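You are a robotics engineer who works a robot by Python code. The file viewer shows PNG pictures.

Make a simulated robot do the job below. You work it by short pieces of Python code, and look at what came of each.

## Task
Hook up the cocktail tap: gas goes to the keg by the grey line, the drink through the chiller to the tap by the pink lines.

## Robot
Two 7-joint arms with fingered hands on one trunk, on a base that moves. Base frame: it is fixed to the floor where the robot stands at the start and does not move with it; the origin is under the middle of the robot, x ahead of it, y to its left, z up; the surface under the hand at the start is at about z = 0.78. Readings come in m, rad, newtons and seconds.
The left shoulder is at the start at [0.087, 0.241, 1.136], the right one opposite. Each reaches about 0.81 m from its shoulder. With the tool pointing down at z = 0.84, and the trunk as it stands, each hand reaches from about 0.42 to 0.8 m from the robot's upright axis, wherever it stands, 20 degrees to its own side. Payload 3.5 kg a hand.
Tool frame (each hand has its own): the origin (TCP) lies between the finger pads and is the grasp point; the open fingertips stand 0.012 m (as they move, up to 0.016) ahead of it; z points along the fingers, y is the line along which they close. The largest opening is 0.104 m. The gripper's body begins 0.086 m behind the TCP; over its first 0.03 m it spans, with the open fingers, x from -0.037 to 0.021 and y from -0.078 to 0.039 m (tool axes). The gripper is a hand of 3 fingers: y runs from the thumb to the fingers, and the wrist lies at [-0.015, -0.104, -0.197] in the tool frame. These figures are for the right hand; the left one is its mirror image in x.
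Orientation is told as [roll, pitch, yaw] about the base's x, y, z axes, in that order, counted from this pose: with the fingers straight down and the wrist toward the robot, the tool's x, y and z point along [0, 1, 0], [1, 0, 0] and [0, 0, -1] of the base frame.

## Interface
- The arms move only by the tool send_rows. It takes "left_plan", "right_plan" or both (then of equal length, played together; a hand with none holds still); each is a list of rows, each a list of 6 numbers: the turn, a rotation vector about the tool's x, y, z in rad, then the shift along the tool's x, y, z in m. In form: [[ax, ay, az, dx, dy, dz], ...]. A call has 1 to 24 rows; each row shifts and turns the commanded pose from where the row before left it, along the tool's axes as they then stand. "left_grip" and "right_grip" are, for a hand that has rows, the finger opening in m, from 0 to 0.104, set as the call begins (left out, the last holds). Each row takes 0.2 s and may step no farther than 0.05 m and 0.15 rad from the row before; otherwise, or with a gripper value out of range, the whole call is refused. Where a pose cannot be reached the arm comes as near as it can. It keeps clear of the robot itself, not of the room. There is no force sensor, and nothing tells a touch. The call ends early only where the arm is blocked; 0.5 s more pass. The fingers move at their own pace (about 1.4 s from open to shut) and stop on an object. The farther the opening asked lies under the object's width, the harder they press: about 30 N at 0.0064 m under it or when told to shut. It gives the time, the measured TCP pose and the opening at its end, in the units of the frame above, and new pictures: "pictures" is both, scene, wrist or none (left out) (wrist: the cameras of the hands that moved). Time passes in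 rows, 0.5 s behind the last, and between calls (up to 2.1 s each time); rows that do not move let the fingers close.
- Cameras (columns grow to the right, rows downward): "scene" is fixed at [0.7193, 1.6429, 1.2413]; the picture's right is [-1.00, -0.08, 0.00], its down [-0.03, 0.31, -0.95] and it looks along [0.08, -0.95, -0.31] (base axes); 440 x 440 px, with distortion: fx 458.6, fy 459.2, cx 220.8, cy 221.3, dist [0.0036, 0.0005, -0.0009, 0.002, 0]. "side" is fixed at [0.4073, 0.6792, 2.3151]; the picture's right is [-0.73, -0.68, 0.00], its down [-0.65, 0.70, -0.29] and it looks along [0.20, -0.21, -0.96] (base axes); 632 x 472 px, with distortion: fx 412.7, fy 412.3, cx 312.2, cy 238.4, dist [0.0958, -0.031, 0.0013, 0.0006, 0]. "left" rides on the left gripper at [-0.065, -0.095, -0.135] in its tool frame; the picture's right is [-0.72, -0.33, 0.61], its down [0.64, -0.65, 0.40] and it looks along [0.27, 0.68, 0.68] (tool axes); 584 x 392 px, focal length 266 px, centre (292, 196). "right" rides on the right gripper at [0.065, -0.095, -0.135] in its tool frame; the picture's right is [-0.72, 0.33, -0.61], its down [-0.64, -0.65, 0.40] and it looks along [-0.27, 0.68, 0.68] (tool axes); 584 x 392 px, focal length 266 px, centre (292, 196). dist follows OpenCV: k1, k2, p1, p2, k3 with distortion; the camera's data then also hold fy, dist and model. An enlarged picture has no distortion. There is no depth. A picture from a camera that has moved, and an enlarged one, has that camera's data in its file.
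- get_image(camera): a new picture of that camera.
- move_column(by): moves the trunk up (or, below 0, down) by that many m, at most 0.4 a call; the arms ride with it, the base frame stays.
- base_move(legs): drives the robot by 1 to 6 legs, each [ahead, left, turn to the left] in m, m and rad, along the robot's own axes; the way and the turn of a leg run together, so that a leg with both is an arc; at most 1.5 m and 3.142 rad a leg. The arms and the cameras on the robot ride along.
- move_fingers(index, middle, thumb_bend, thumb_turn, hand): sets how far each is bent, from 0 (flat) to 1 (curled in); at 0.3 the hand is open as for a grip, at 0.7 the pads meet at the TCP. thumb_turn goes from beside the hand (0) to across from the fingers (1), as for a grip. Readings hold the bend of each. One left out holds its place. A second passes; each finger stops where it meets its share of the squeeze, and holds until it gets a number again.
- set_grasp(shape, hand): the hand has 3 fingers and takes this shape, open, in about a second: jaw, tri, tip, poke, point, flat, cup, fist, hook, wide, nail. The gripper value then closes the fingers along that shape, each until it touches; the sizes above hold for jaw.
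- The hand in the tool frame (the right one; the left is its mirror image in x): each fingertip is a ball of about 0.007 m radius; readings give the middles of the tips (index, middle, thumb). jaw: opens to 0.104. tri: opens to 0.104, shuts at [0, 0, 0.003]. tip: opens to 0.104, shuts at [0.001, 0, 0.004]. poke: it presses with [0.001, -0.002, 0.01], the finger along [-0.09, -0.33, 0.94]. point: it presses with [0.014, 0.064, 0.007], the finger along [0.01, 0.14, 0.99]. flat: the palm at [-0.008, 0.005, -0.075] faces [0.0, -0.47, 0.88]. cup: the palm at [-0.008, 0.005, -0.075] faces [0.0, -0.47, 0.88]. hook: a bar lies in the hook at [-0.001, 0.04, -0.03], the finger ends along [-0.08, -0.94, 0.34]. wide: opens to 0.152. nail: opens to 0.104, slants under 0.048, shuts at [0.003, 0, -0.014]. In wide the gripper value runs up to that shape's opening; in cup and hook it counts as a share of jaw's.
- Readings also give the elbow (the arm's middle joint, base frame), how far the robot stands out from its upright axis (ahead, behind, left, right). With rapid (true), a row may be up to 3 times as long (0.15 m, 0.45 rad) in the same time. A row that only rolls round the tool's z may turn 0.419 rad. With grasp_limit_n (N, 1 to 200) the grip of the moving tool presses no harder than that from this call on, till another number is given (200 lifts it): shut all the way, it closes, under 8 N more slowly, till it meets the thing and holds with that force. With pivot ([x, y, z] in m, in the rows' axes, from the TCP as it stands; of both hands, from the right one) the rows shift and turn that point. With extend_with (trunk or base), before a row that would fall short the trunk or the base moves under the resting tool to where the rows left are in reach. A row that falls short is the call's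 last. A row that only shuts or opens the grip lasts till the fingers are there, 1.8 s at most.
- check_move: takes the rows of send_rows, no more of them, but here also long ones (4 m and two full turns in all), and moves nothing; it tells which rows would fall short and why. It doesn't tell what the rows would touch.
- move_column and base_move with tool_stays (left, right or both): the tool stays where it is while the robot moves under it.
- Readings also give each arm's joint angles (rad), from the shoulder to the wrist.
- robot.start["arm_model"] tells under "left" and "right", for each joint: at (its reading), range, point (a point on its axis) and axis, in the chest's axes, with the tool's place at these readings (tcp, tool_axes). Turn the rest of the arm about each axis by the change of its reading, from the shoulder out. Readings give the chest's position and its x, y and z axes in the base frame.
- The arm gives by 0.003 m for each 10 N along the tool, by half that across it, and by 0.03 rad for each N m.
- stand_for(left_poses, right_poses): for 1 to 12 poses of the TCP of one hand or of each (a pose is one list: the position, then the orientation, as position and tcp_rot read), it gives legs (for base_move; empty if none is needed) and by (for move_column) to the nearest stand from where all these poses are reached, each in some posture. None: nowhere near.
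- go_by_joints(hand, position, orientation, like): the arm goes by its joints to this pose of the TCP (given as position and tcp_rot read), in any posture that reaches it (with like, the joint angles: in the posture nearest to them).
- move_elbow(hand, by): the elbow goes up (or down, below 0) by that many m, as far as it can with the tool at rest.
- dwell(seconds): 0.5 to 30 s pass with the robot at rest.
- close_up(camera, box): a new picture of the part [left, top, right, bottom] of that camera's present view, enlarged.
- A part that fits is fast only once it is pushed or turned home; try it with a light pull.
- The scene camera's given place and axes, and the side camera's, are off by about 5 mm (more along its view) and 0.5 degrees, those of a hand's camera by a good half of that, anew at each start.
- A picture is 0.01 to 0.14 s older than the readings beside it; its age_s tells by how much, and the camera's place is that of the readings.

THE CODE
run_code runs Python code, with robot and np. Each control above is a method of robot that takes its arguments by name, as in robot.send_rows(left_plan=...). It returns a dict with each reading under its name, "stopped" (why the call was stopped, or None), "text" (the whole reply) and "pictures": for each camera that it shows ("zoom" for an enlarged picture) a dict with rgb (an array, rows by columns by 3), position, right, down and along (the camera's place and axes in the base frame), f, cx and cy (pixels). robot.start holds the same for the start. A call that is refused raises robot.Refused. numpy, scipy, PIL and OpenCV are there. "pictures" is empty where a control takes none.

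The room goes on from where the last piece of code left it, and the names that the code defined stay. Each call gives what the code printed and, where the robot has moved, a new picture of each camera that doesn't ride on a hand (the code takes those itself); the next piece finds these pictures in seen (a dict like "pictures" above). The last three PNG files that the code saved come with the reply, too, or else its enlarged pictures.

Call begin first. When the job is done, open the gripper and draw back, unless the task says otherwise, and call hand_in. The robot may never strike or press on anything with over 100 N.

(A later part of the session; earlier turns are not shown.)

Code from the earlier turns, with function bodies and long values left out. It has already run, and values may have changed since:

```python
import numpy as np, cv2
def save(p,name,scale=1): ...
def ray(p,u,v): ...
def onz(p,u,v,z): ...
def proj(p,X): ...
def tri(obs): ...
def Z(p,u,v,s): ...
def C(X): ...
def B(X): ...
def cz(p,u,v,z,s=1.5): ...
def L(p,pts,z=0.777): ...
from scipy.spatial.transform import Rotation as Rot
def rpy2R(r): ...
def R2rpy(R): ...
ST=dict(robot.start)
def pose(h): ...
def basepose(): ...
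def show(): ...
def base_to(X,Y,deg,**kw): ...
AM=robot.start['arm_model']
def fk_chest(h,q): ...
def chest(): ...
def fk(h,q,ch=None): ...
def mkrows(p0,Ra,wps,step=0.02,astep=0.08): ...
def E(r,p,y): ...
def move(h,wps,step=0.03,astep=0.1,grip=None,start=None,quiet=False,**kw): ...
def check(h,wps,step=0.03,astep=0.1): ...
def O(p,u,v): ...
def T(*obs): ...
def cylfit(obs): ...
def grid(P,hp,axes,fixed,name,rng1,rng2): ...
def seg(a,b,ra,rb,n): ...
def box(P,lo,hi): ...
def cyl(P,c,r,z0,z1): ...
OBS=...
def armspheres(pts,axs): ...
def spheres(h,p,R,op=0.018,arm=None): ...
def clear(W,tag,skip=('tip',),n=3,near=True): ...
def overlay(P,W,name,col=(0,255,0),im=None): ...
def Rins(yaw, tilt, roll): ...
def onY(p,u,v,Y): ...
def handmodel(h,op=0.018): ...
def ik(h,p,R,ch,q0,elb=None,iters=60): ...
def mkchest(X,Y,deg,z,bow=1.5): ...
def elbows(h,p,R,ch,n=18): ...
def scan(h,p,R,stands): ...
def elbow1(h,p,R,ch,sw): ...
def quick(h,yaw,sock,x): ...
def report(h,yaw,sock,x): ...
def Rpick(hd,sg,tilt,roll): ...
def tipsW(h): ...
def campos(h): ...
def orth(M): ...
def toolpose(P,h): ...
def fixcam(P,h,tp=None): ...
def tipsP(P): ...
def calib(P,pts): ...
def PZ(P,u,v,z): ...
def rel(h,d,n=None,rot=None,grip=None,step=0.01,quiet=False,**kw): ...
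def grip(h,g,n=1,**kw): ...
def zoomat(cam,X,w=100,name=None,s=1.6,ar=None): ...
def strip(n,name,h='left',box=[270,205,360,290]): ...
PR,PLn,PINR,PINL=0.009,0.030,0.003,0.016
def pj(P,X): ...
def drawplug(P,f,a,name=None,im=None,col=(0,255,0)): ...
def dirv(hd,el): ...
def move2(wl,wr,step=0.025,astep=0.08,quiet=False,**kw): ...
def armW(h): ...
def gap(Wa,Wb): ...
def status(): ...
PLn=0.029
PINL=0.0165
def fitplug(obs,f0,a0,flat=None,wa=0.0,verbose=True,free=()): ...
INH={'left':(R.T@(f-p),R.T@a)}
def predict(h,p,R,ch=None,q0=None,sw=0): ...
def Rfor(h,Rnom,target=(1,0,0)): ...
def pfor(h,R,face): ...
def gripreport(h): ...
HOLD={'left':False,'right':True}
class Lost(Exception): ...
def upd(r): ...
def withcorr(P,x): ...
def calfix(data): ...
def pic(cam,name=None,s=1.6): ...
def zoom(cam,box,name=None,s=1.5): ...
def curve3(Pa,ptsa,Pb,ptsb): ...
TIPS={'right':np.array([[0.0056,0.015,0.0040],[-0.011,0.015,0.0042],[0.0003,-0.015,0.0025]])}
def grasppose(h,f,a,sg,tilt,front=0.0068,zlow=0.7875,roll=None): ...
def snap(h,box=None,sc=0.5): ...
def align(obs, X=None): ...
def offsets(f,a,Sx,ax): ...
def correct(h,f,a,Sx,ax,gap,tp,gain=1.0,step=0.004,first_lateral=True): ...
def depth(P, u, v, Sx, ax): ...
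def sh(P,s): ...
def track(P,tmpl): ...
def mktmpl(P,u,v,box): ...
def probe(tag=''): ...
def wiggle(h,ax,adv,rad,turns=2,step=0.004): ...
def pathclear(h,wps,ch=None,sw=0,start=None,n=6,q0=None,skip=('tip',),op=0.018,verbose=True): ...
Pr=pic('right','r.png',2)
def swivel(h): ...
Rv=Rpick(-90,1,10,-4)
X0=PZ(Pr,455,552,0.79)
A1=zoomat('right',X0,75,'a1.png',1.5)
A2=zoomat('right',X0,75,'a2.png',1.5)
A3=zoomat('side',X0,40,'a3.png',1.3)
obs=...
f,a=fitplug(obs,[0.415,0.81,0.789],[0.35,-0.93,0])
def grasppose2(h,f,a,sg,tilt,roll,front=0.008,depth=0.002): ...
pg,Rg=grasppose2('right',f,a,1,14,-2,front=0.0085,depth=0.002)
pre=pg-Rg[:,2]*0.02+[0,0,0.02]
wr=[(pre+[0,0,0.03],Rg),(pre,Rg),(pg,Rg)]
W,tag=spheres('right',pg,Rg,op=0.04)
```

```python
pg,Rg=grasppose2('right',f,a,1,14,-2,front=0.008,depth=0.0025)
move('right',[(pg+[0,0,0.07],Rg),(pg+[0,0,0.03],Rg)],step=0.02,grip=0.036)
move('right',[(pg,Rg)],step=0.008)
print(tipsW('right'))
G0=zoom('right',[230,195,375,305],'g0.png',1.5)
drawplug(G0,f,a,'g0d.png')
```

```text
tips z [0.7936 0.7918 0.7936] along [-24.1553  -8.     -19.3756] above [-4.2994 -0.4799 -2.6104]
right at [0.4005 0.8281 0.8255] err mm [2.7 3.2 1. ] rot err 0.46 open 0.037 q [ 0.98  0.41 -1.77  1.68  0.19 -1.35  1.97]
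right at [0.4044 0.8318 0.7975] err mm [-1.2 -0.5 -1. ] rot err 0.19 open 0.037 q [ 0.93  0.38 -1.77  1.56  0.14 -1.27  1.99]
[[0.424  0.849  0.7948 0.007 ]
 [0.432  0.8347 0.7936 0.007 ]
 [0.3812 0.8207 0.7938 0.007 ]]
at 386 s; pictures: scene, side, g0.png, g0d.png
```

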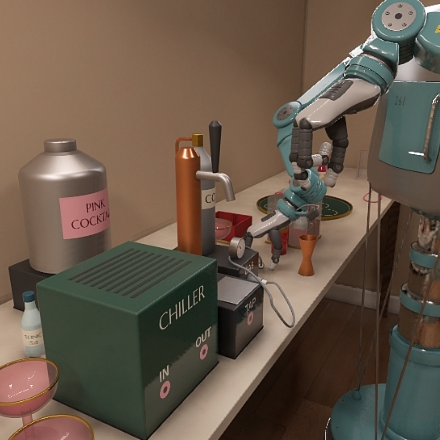

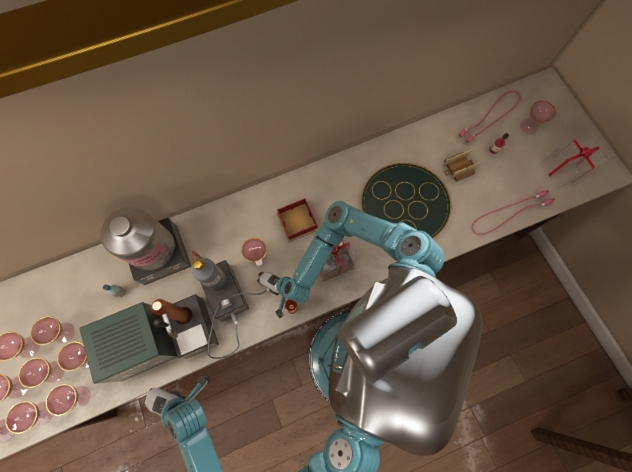

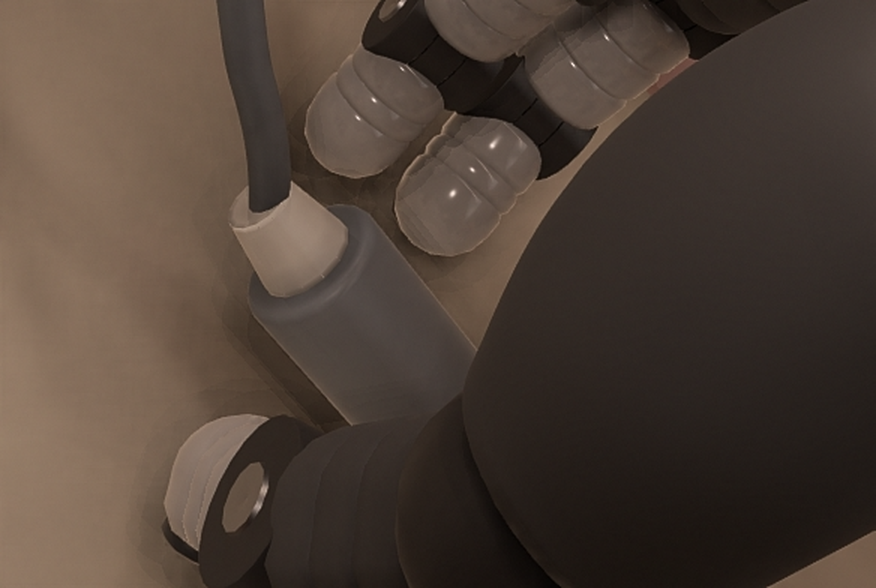

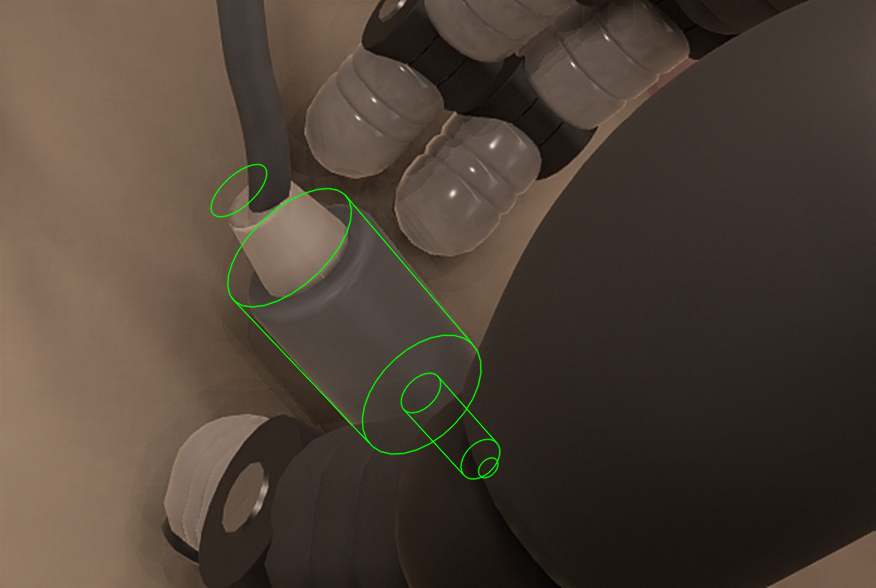

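```python
ob=[(G0,'b',375,222),(G0,'b',470,345),(G0,'b',258,320),(G0,'b',345,415),(G0,'rc',345,205),(G0,'rc',248,292),(G0,-0.039,264,205)]
f3,a3=fitplug(ob,f,a,wa=0.01)
drawplug(G0,f3,a3,'g0d.png')
print((f3-f)*1000,(f3-f)@a*1000)
t=tipsW('right')[:,:3]; print((t-f3)@a3*1000)
print(PLn,PR,PINR,PINL)
```

```text
face [0.4142 0.813  0.7874] axis [ 0.4457 -0.8155 -0.3692] heading -61.3 elev -21.7 rms mm 0.19 shift []
[ 2.043  -2.0888 -2.2198] 3.3857095760164047
[-27.6481 -11.9913 -23.3079]
0.029 0.009 0.003 0.0165
at 386 s; pictures: g0d.png
```

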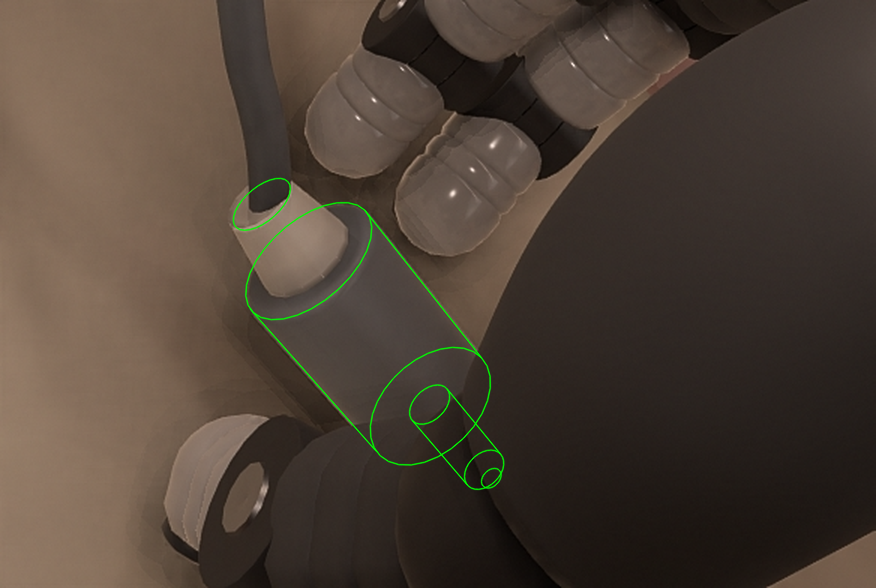

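```python
rel('right',a3*0.0036+[0,0,-0.0008],n=2)
t=tipsW('right')[:,:3]; print((t-f3)@a3*1000,t[:,2])
grip('right',0.0,1,grasp_limit_n=10)
upd(robot.dwell(seconds=0.5)); print(ST['right_opening'],ST['right_fingertips'])
G1=zoom('right',[230,195,375,305],'g1.png',1.5)
```

```text
right at [0.4063 0.8295 0.7949] err mm [-0.3 -0.6  0.5] rot err 0.21 open 0.037 q [ 0.93  0.38 -1.77  1.56  0.13 -1.27  1.99]
[-23.925   -8.2684 -19.6232] [0.7923 0.791  0.7911]
right open 0.0144 tips [[0.0056, 0.0118, 0.0039], [-0.0118, 0.0123, 0.0047], [-0.0003, -0.0165, 0.0027]] bend [0.66, 0.66, 0.63, 1.0]
0.0125 [[0.0047, 0.0122, 0.0035], [-0.0117, 0.0107, 0.0042], [0.0013, -0.0147, 0.0029]]
at 389 s; pictures: scene, side, g1.png
```

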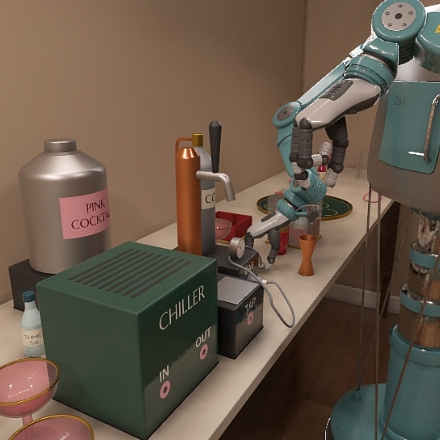

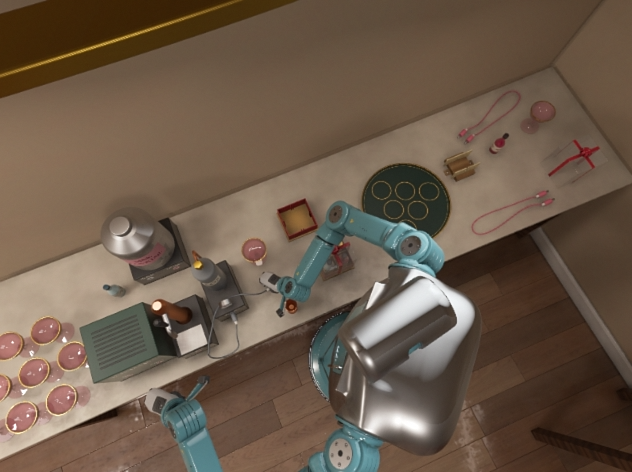

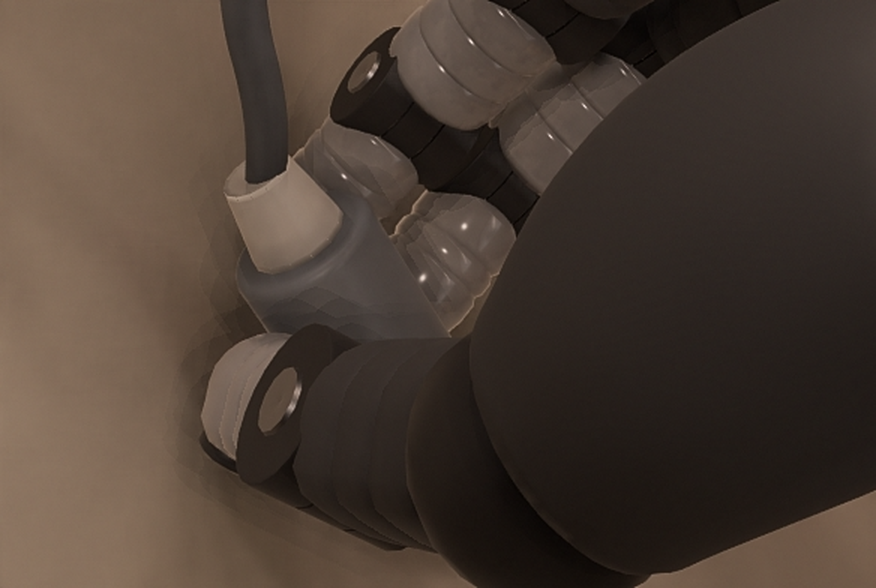

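```python
HOLD['right']=True
rel('right',[0,0.005,0.03],n=4)
for i in range(3):
    upd(robot.dwell(seconds=1.0)); print(ST['right_opening'],ST['right_fingertips'])
G2=zoom('right',[230,195,375,305],'g2.png',1.5)
```

```text
right at [0.4064 0.836  0.8254] err mm [-0.  -1.5 -0.4] rot err 0.0 open 0.0123 q [ 0.98  0.4  -1.76  1.65  0.19 -1.32  1.97]
0.0129 [[0.0061, 0.0116, 0.0033], [-0.0111, 0.0116, 0.0042], [-0.0004, -0.0149, 0.0025]]
0.0129 [[0.0061, 0.0116, 0.0033], [-0.0111, 0.0116, 0.0042], [-0.0004, -0.0149, 0.0025]]
0.0128 [[0.0061, 0.0116, 0.0033], [-0.0109, 0.0106, 0.0038], [-0.0004, -0.0149, 0.0025]]
at 393 s; pictures: scene, side, g2.png
```

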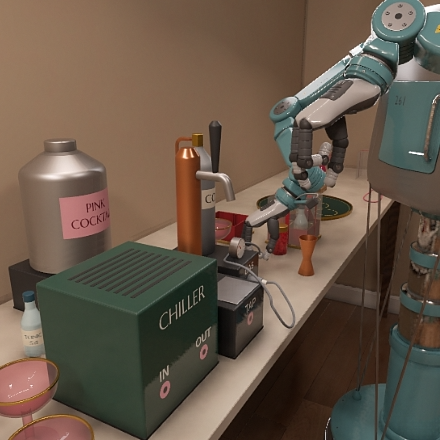

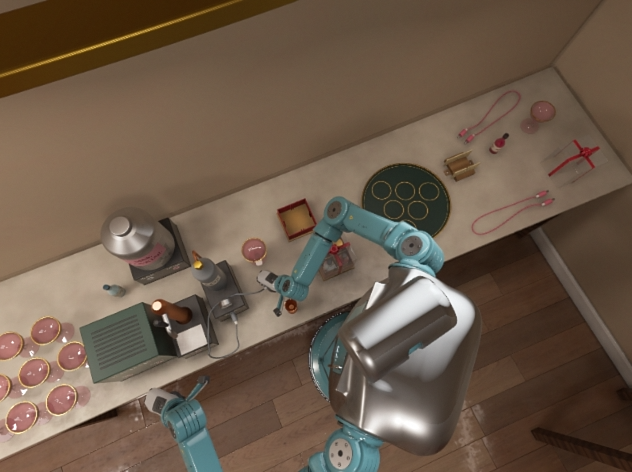

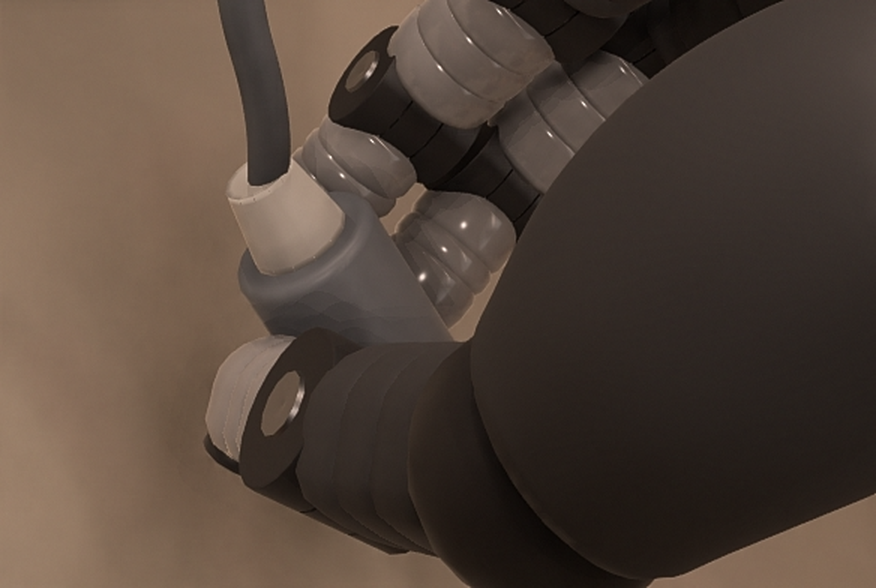

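```python
def fitin(h,obs,tp,f0=None,a0=None,**kw):
    p,R=tp
    if f0 is None: f0=p+R@INH[h][0]; a0=R@INH[h][1]
    f,a=fitplug(obs,f0,a0,**kw); INH[h]=(R.T@(f-p),R.T@a); print('in hand',INH[h]); gripreport(h); return f,a
p,R=G2['tp']; INH['right']=(Rg.T@(f-pg),Rg.T@a)
ff,aa=fitin('right',[(G2,'b',375,212),(G2,'b',450,335),(G2,'b',247,298),(G2,'b',268,330),(G2,'rc',345,193),(G2,'rc',239,270),(G2,-0.039,261,180)],G2['tp'],wa=0.003)
def ridecheck(d,turn=0,n=10):
    b=basepose()
    for h in ('left','right'):
        W,tag=armW(h); w=(9,)
        for t in np.linspace(0,1,n+1):
            V=W.copy(); Rz=Rot.from_euler('z',turn*t,degrees=True).as_matrix(); c=np.array([b[0],b[1],0])
            V[:,:3]=(V[:,:3]-c)@Rz.T+c+np.array(d)*t; w=min(w,clear(V,tag,skip=(),n=1)[0]+(round(t,1),))
        print(h,w)
wr=[(np.array([0.40,0.85,0.92]),Rpick(-50,1,3,0)),(np.array([0.385,0.86,0.99]),Rpick(-20,1,10,5))]
pathclear('right',wr,sw=-18)
move('right',wr,step=0.015,astep=0.08)
status(); ridecheck([0,0,0.18])
Z1=zoomat('side',[0.36,0.95,0.9],150,'z1.png',1.3)
Z2=zoomat('scene',[0.36,0.93,0.92],150,'z2.png',1.6)
```

```text
face [0.4116 0.8191 0.817 ] axis [ 0.3787 -0.818  -0.4331] heading -65.2 elev -25.7 rms mm 0.12 shift []
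in hand (array([-0.0179, -0.0034,  0.0054]), array([-0.9369, -0.0617,  0.3441]))
right along [-24.1329  -7.9716 -16.6831] above axis [-6.6003 -1.2107 -3.0184] radial [14.9528 13.5906 12.9549]
[0.4  0.85 0.92] (0.0494, 'jigger', 'thumb') ikerr 0.0 q [ 1.04  0.42 -1.52  1.84  0.35 -1.54  1.52]
[0.385 0.86  0.99 ] (0.0731, 'gasbase', 'finger') ikerr 0.0 q [ 1.16  0.44 -1.41  1.94  0.6  -1.48  0.93]
right at [0.3845 0.8588 0.9891] err mm [0.5 1.2 0.9] rot err 0.25 open 0.0123 q [ 1.43  0.44 -1.72  1.94  0.72 -1.33  1.15]
L [(0.1181, 'handle', 'finger'), (0.1441, 'handle2', 'finger')] R [(0.0773, 'co2', 'finger'), (0.0934, 'gauge', 'finger')] arms gap 0.25
left (0.1181, 'handle', 'finger', np.float64(0.0))
right (0.0773, 'co2', 'finger', np.float64(0.0))
at 396 s; pictures: scene, side, z1.png, z2.png
```

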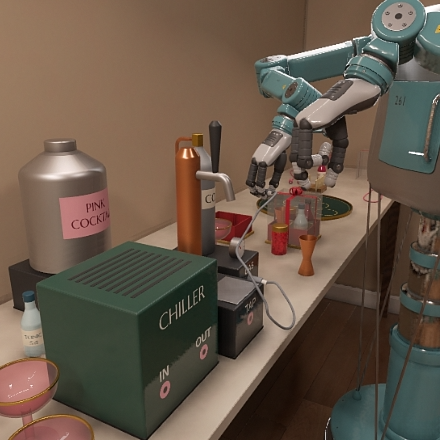

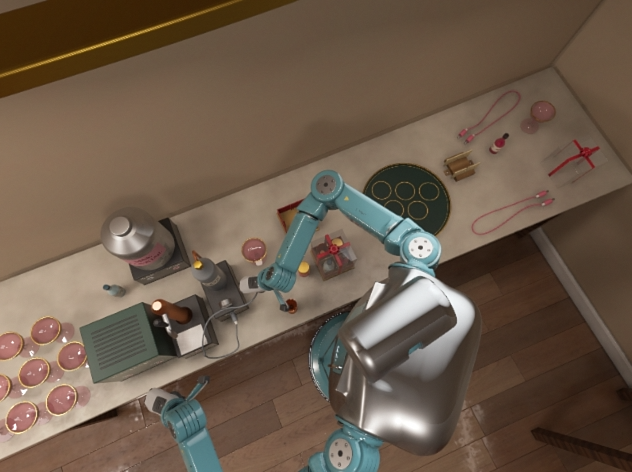

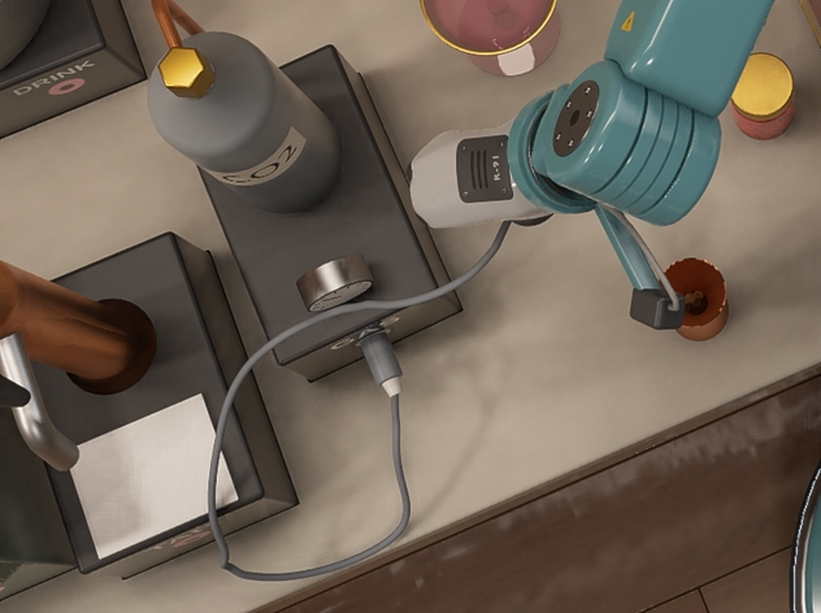

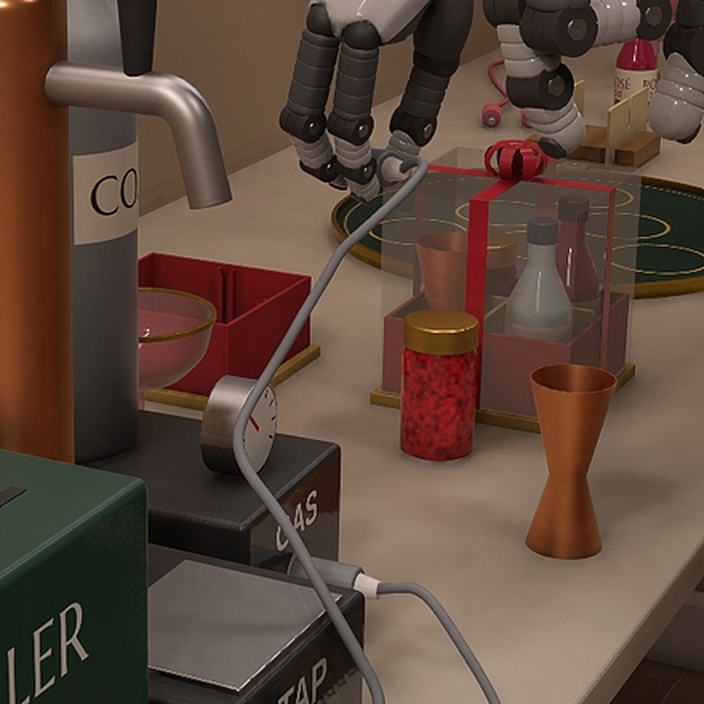

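```python
upd(robot.move_column(by=0.17)); print(pose('right')[0],chest()[0],ST['right_opening'])
ridecheck([0.025,0.16,0])
r=base_to(0.06,0.74,44.8); print(r['stopped'],basepose(),pose('right')[0],ST['right_opening']); status()
Z1=zoomat('side',[0.40,1.05,0.95],170,'z1.png',1.3)
Z2=zoomat('scene',[0.38,1.03,1.03],220,'z2.png',1.8)
```

```text
[0.3837 0.8595 1.1585] [0.0348 0.5851 1.4779] 0.0129
left (0.1829, 'handle2', 'finger', np.float64(0.0))
right (0.0554, 'valve', 'tip', np.float64(0.9))
None [0.0587 0.7405 0.7911] [0.4086 1.02   1.1595] 0.0128
L [(0.2524, 'handle2', 'thumb'), (0.2737, 'handle', 'thumb')] R [(0.0601, 'tower', 'finger'), (0.0632, 'valve', 'finger')] arms gap 0.25
at 401 s; pictures: scene, side, z1.png, z2.png
```

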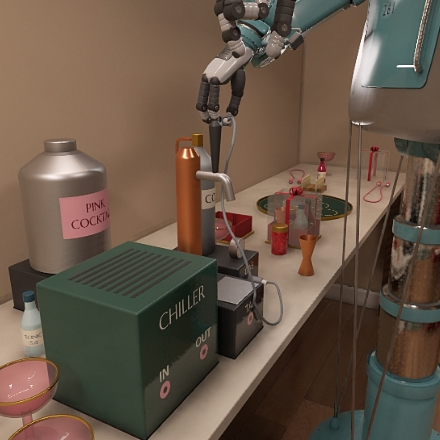

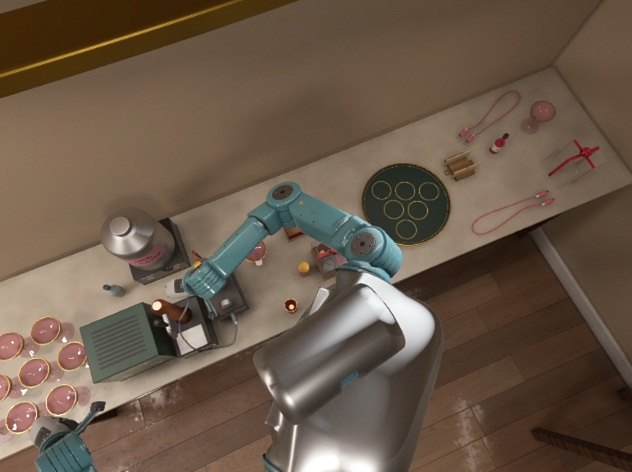

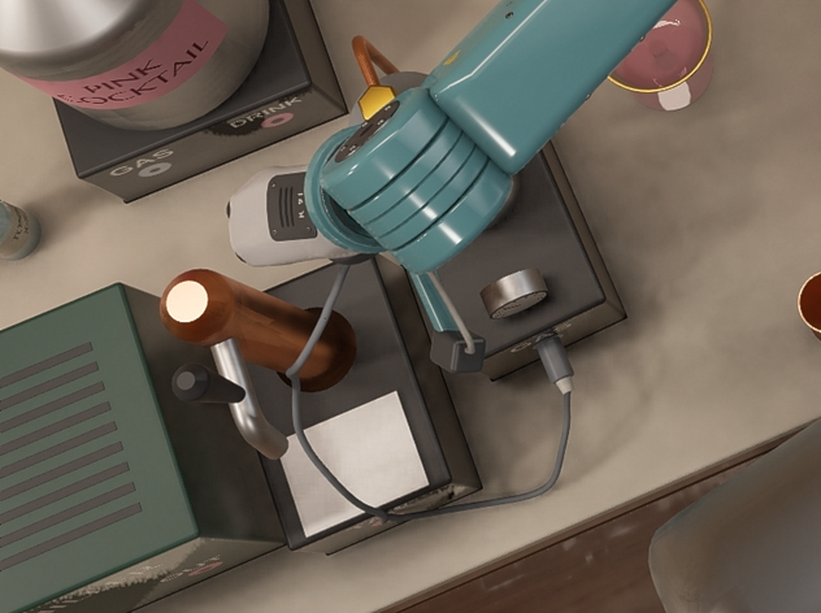

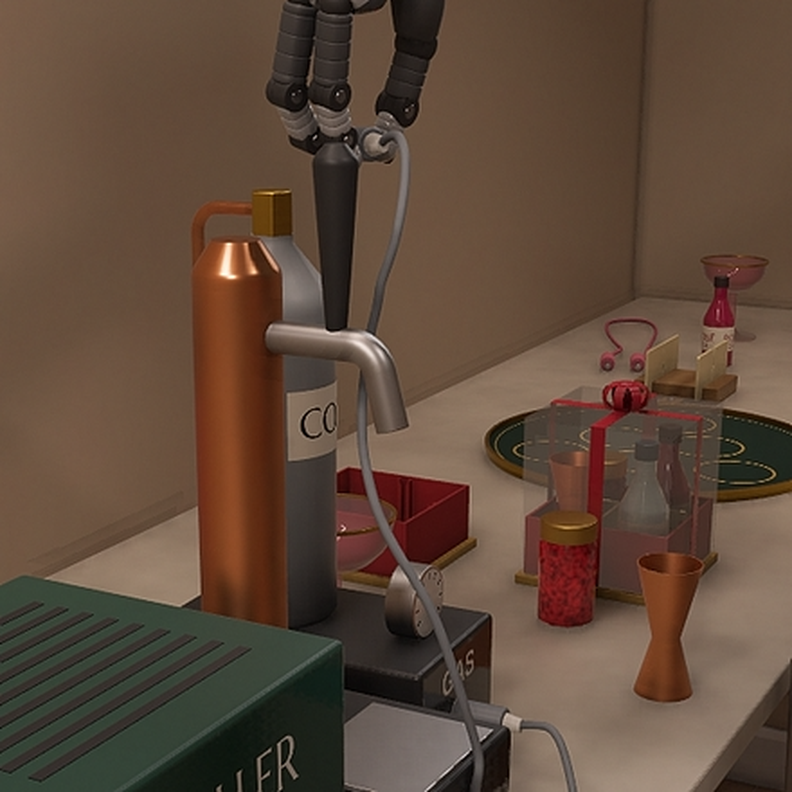

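```python
Rk0=Rins(90,14,20)
wr=[(np.array([0.47,1.06,1.17]),Rpick(-8,1,12,14)),(np.array([0.525,1.09,1.165]),Rk0)]
pathclear('right',wr,sw=-10,skip=())
move('right',wr,step=0.015,astep=0.08)
ridecheck([0.005,0.11,0])
r=base_to(0.064,0.85,45); print(r['stopped'],basepose(),pose('right')[0],ST['right_opening']); status(); print(swivel('right'))
Z1=zoomat('side',[0.40,1.1,0.95],170,'z1.png',1.3)
Z2=zoomat('scene',[0.42,1.1,1.03],220,'z2.png',1.8)
```

```text
[0.47 1.06 1.17] (0.0477, 'tower', 'finger') ikerr 0.0 q [ 1.3   0.34 -1.47  1.45  0.97 -1.26  0.42]
[0.525 1.09  1.165] (0.053, 'tower', 'finger') ikerr 0.0 q [ 1.34  0.17 -1.45  0.97  1.12 -1.2  -0.06]
right at [0.5242 1.0892 1.1648] err mm [0.8 0.8 0.2] rot err 0.31 open 0.0128 q [ 1.22  0.14 -1.2   0.99  0.9  -1.32 -0.12]
left (0.2517, 'handle2', 'tip', np.float64(0.0))
right (0.0765, 'tower', 'finger', np.float64(0.0))
None [0.0651 0.8485 0.7901] [0.5301 1.1977 1.1646] 0.0121
L [(0.3065, 'chiller', 'finger'), (0.3129, 'handle2', 'cam')] R [(0.1046, 'tower', 'thumb'), (0.1053, 'keg', 'finger')] arms gap 0.263
(np.float64(0.003607101405796483), -26)
at 405 s; pictures: scene, side, z1.png, z2.png
```

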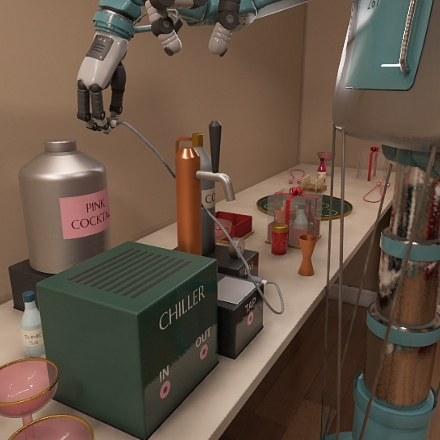

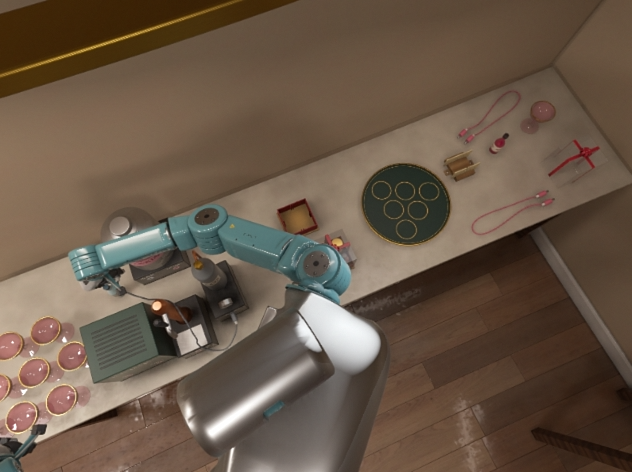

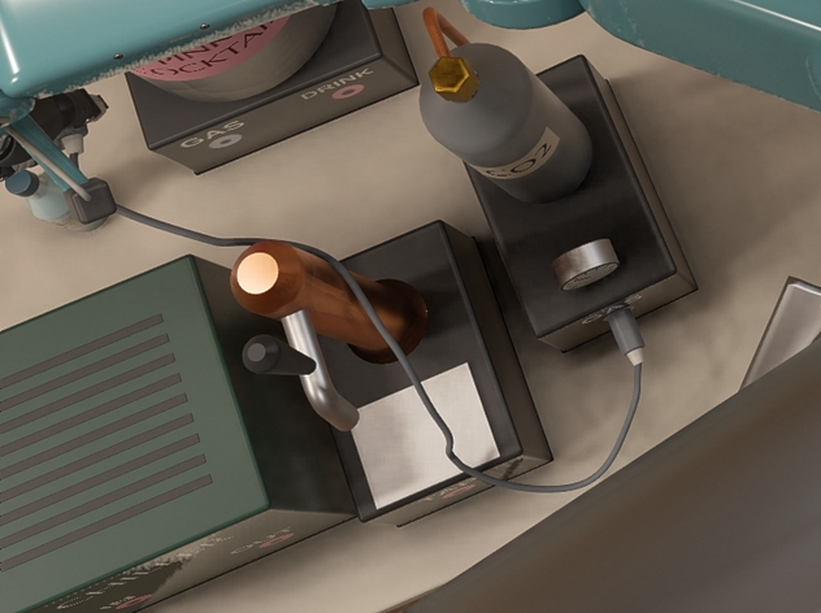

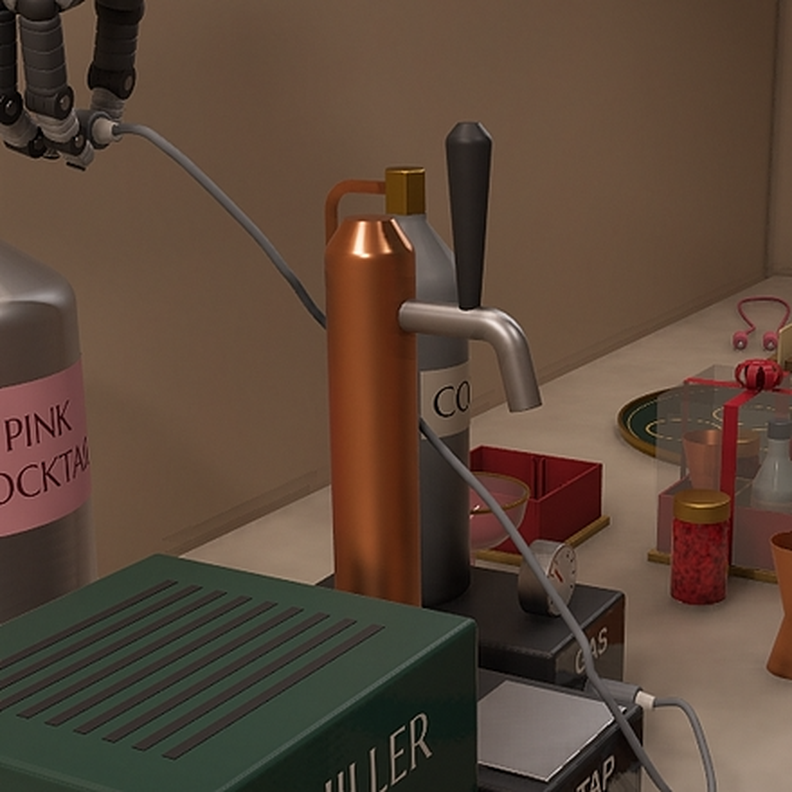

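```python
move('right',[(np.array([0.535,1.2,1.12]),Rins(90,14,22))],step=0.015)
ridecheck([0,0.32,0],turn=-5)
r=base_to(0.065,1.17,40,tool_stays='right'); print(r['stopped'],basepose(),pose('right')[0],ST['right_opening']); status(); print(swivel('right'),chest()[0],ST['right_joint angles'],pose('left'))
```

```text
right at [0.5333 1.1996 1.1214] err mm [ 1.7  0.4 -1.4] rot err 0.19 open 0.0122 q [ 1.18  0.06 -1.21  0.79  0.89 -1.23 -0.2 ]
left (0.3034, 'chiller', 'tip', np.float64(0.0))
right (0.0719, 'keg', 'tip', np.float64(0.0))
None [0.0612 1.1747 0.6861] [0.5353 1.1971 1.1215] 0.0115
L [(0.3735, 'glasses', 'finger'), (0.4317, 'chiller', 'thumb')] R [(0.0729, 'keg', 'finger'), (0.0965, 'tower', 'thumb')] arms gap 0.371
(np.float64(0.0015829472007261865), -10) [0.0669 1.1706 1.4761] [0.829, 1.04, -1.15, 2.07, 0.909, -1.272, 0.0] (array([0.2566, 1.7419, 1.2699]), array([[-0.7612,  0.6486, -0.001 ],
       [ 0.6485,  0.7612,  0.0035],
       [ 0.003 ,  0.002 , -1.    ]]))
at 414 s; pictures: scene, side
```

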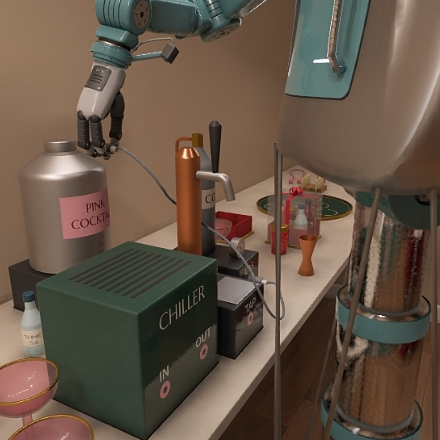

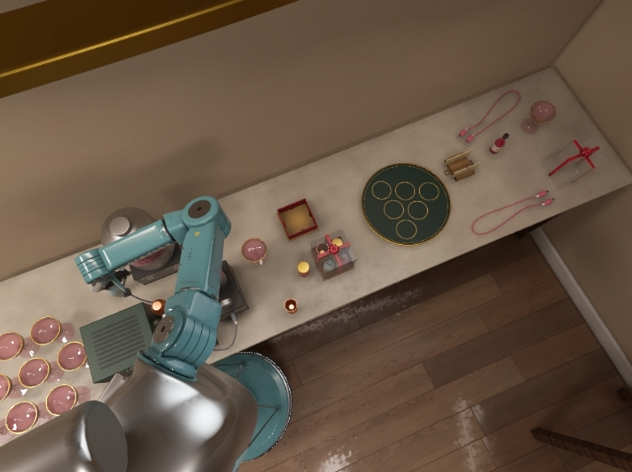

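```python
upd(robot.move_column(by=-0.05)); print(pose('right')[0],chest()[0],ST['right_opening']); status()
CAMT={'left':(np.array([-0.065,-0.095,-0.135]),np.array([-0.72,-0.33,0.61]),np.array([0.64,-0.65,0.40]),np.array([0.27,0.68,0.68])),
      'right':(np.array([0.065,-0.095,-0.135]),np.array([-0.72,0.33,-0.61]),np.array([-0.64,-0.65,0.40]),np.array([-0.27,0.68,0.68]))}
def losclear(c,S,Ws,stop=0.012):
    # smallest gap between the sight line and spheres / obstacles
    d=S-c; L=np.linalg.norm(d); u=d/L; g=9
    for W in Ws:
        t=np.clip((W[:,:3]-c)@u,0.03,L-0.002); g=min(g,(np.linalg.norm(W[:,:3]-(c+t[:,None]*u),axis=1)-W[:,3]).min())
    Q=c+np.linspace(0.02,L-0.06,30)[:,None]*u
    return g,min(fn(Q).min() for k,fn in OBS.items() if k not in('counter',))
def viewsearch(h,S,cams,others,ch=None,n=60,seed=0,q0=None,minc=0.05,mingap=0.05):
    rng=np.random.default_rng(seed); ch=ch or chest(); lim=np.array(AM[h]['range']); out=[]; c0,rr,dd,aa=CAMT[h]
    for c in cams:
        c=np.array(c,float); u=(S-c)/np.linalg.norm(S-c)
        for i in range(n):
            x=rng.uniform(0.1,0.8)*(1 if h=='left' else -1); y=rng.uniform(-0.5,0.5); v=aa+x*rr+y*dd; v/=np.linalg.norm(v)
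            R=(Rot.from_rotvec(u*rng.uniform(-np.pi,np.pi))*Rot.align_vectors([u],[v])[0]).as_matrix(); p=c-R@c0
            if elbow1(h,p,R,ch,-20) is None: continue
            W,tag=spheres(h,p,R,op=0.03)
            if clear(W,tag,skip=(),n=1)[0][0]<minc or min(gap(W,o) for o in others)<mingap: continue
            q,err,W,tag=predict(h,p,R,ch,q0,-20)
            if err>0.002: continue
            mg=np.minimum(q-lim[:,0],lim[:,1]-q).min(); cl=clear(W,tag,skip=(),n=1)[0]; g=min(gap(W,o) for o in others)
            if cl[0]<minc or g<mingap or mg<0.15: continue
            out.append((np.linalg.norm(q-np.array(q0 if q0 is not None else ST[h+'_joint angles'])),c,p,R,q,cl,g,(x,y)))
    return sorted(out,key=lambda o:o[0])
SK=np.array([0.5985,1.214,0.83]); Rk=Rins(90,14,25)
q,err,Wr,tagr=predict('right',np.array([0.56,1.214,0.833]),Rk,None,None,0)
for c in [(0.55,1.45,1.25),(0.55,1.42,1.15),(0.53,1.42,1.1),(0.52,1.40,1.05),(0.56,1.36,1.25),(0.5,1.45,1.2),(0.53,1.5,1.1)]:
    o=viewsearch('left',SK,[c],[Wr],n=150)
    print(c,'los',np.round(losclear(np.array(c),SK-[0.008,0,0],[Wr]),3),len(o),[(round(x[0],2),x[4].round(2),x[5],round(x[6],3)) for x in o[:1]])
```

```text
[0.5347 1.198  1.0732] [0.0691 1.1724 1.4255] 0.0115
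L [(0.3252, 'glasses', 'finger'), (0.3991, 'chiller', 'thumb')] R [(0.0625, 'keg', 'finger'), (0.0642, 'handle2', 'cam')] arms gap 0.371
(0.55, 1.45, 1.25) los [0.015 0.015] 20 [(np.float64(2.18), array([ 1.23, -0.1 , -1.37,  0.78,  1.2 , -1.33,  1.78]), (0.09, 'chiller', 'tip'), np.float64(0.173))]
(0.55, 1.42, 1.15) los [0.013 0.016] 0 []
(0.53, 1.42, 1.1) los [0.007 0.019] 0 []
(0.52, 1.4, 1.05) los [0.001 0.023] 0 []
(0.56, 1.36, 1.25) los [0.015 0.017] 3 [(np.float64(2.39), array([ 1.18, -0.24, -1.46,  0.81,  1.03, -1.03,  1.99]), (0.1046, 'chiller', 'finger'), np.float64(0.085))]
(0.5, 1.45, 1.2) los [0.003 0.021] 21 [(np.float64(1.98), array([ 1.08,  0.04, -1.4 ,  0.89,  1.11, -0.87,  1.39]), (0.0605, 'chiller', 'tip'), np.float64(0.18))]
(0.53, 1.5, 1.1) los [0.008 0.018] 0 []
at 415 s; pictures: scene, side
```

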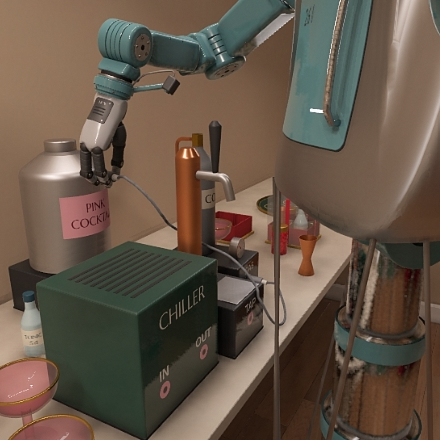

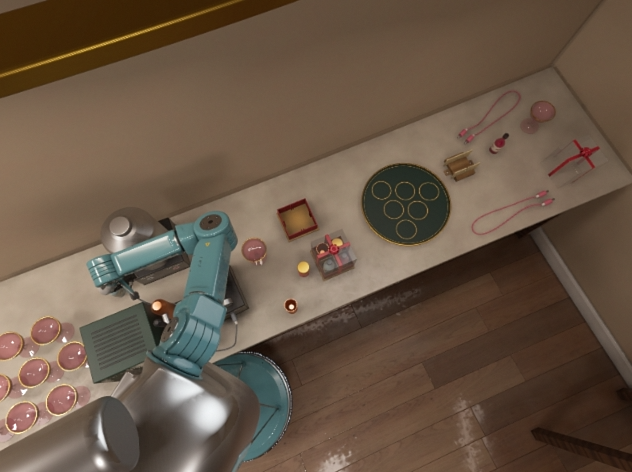

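```python
o=viewsearch('left',SK,[(0.55,1.46,1.25),(0.545,1.5,1.24)],[Wr],n=300)
for x in o[:6]: print(round(x[0],2),x[1],x[2],x[4].round(2),x[5],round(x[6],3),np.round(x[7],2))
_,cV,pV,RV,qV,*_=o[0]
wl=[(pV+[-0.08,0.06,0.06],RV),(pV,RV)]
pathclear('left',wl,sw=-20,skip=()); check('left',wl)
Wn,_=armW('right'); print(gap(predict('left',pV,RV,None,qV,-20)[2],Wn))
```

```text
2.16 [0.55 1.46 1.25] [0.5119 1.4407 1.0778] [ 1.24 -0.1  -1.36  0.73  1.22 -1.3   1.68] (0.0924, 'chiller', 'tip') 0.182 [0.62 0.35]
2.19 [0.55 1.46 1.25] [0.5086 1.4421 1.0784] [ 1.24 -0.09 -1.37  0.79  1.17 -1.35  1.83] (0.0932, 'chiller', 'tip') 0.183 [0.64 0.42]
2.21 [0.55 1.46 1.25] [0.512  1.4234 1.0806] [ 1.23 -0.09 -1.36  0.76  1.29 -1.29  1.77] (0.0886, 'chiller', 'finger') 0.167 [0.52 0.29]
2.22 [0.55 1.46 1.25] [0.4948 1.4384 1.0828] [ 1.25 -0.11 -1.36  0.79  1.19 -1.44  1.9 ] (0.0961, 'chiller', 'tip') 0.181 [0.7  0.39]
2.23 [0.55 1.46 1.25] [0.5024 1.4083 1.0871] [ 1.24 -0.11 -1.36  0.69  1.42 -1.34  1.67] (0.0884, 'chiller', 'finger') 0.155 [0.5  0.15]
2.27 [0.545 1.5   1.24 ] [0.503  1.4426 1.0775] [ 1.23 -0.06 -1.35  0.73  1.37 -1.32  1.86] (0.0893, 'chiller', 'finger') 0.186 [0.51 0.31]
[0.432 1.501 1.138] (0.1716, 'chiller', 'tip') ikerr 0.0 q [ 1.24  0.31 -1.27  1.32  1.24 -1.49  1.82]
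[0.512 1.441 1.078] (0.0924, 'chiller', 'tip') ikerr 0.0 q [ 1.24 -0.1  -1.36  0.73  1.22 -1.3   1.68]
every row is in reach
left fingertips at the last pose, as now bent (base frame): [[1.066, 1.113, 1.06], [1.058, 1.136, 1.112], [1.05, 1.087, 1.088]]
0.1569896201403736
at 415 s; pictures: scene, side
```

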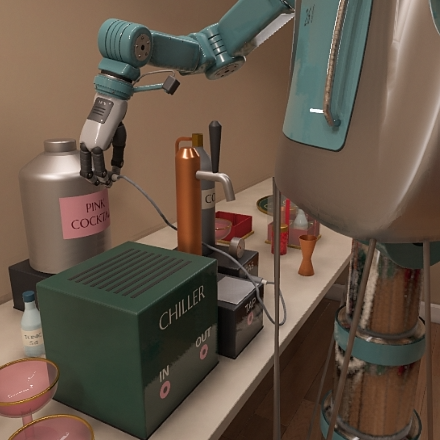

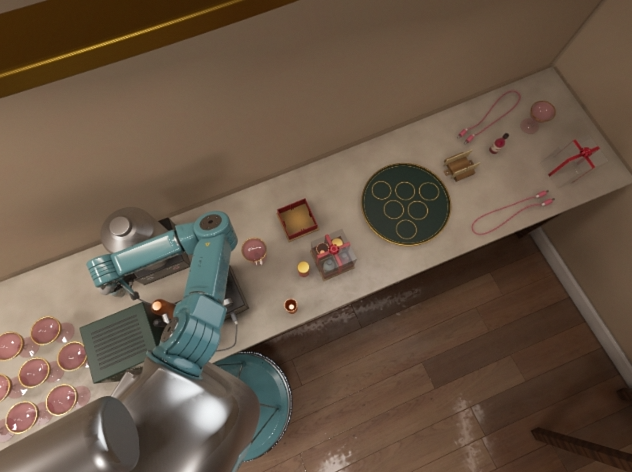

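```python
move('left',wl,step=0.035,astep=0.12)
status()
p,R=pose('right'); fw=p+R@INH['right'][0]; print(fw,R@INH['right'][1],ST['right_opening'],ST['right_fingertips'])
I1=zoomat('left',fw-[0.01,0,0],98,'i1.png',1.5)
I2=zoomat('scene',fw-[0.01,0,0],60,'i2.png',1.8)
I3=zoom('right',[230,195,375,305],'i3.png',1.5)
```

```text
left at [0.5122 1.4391 1.077 ] err mm [-0.3  1.6  0.8] rot err 0.39 open 0.0255 q [ 1.14 -0.14 -1.11  0.72  0.97 -1.39  1.62]
L [(0.0926, 'chiller', 'finger'), (0.1609, 'glasses', 'finger')] R [(0.0623, 'keg', 'finger'), (0.0632, 'handle2', 'cam')] arms gap 0.156
[0.5534 1.194  1.0719] [ 0.9926 -0.0981 -0.0723] 0.0118 [[0.0055, 0.0108, 0.0038], [-0.0119, 0.0111, 0.0033], [-0.0006, -0.0159, 0.0023]]
at 418 s; pictures: scene, side, i1.png, i2.png, i3.png
```

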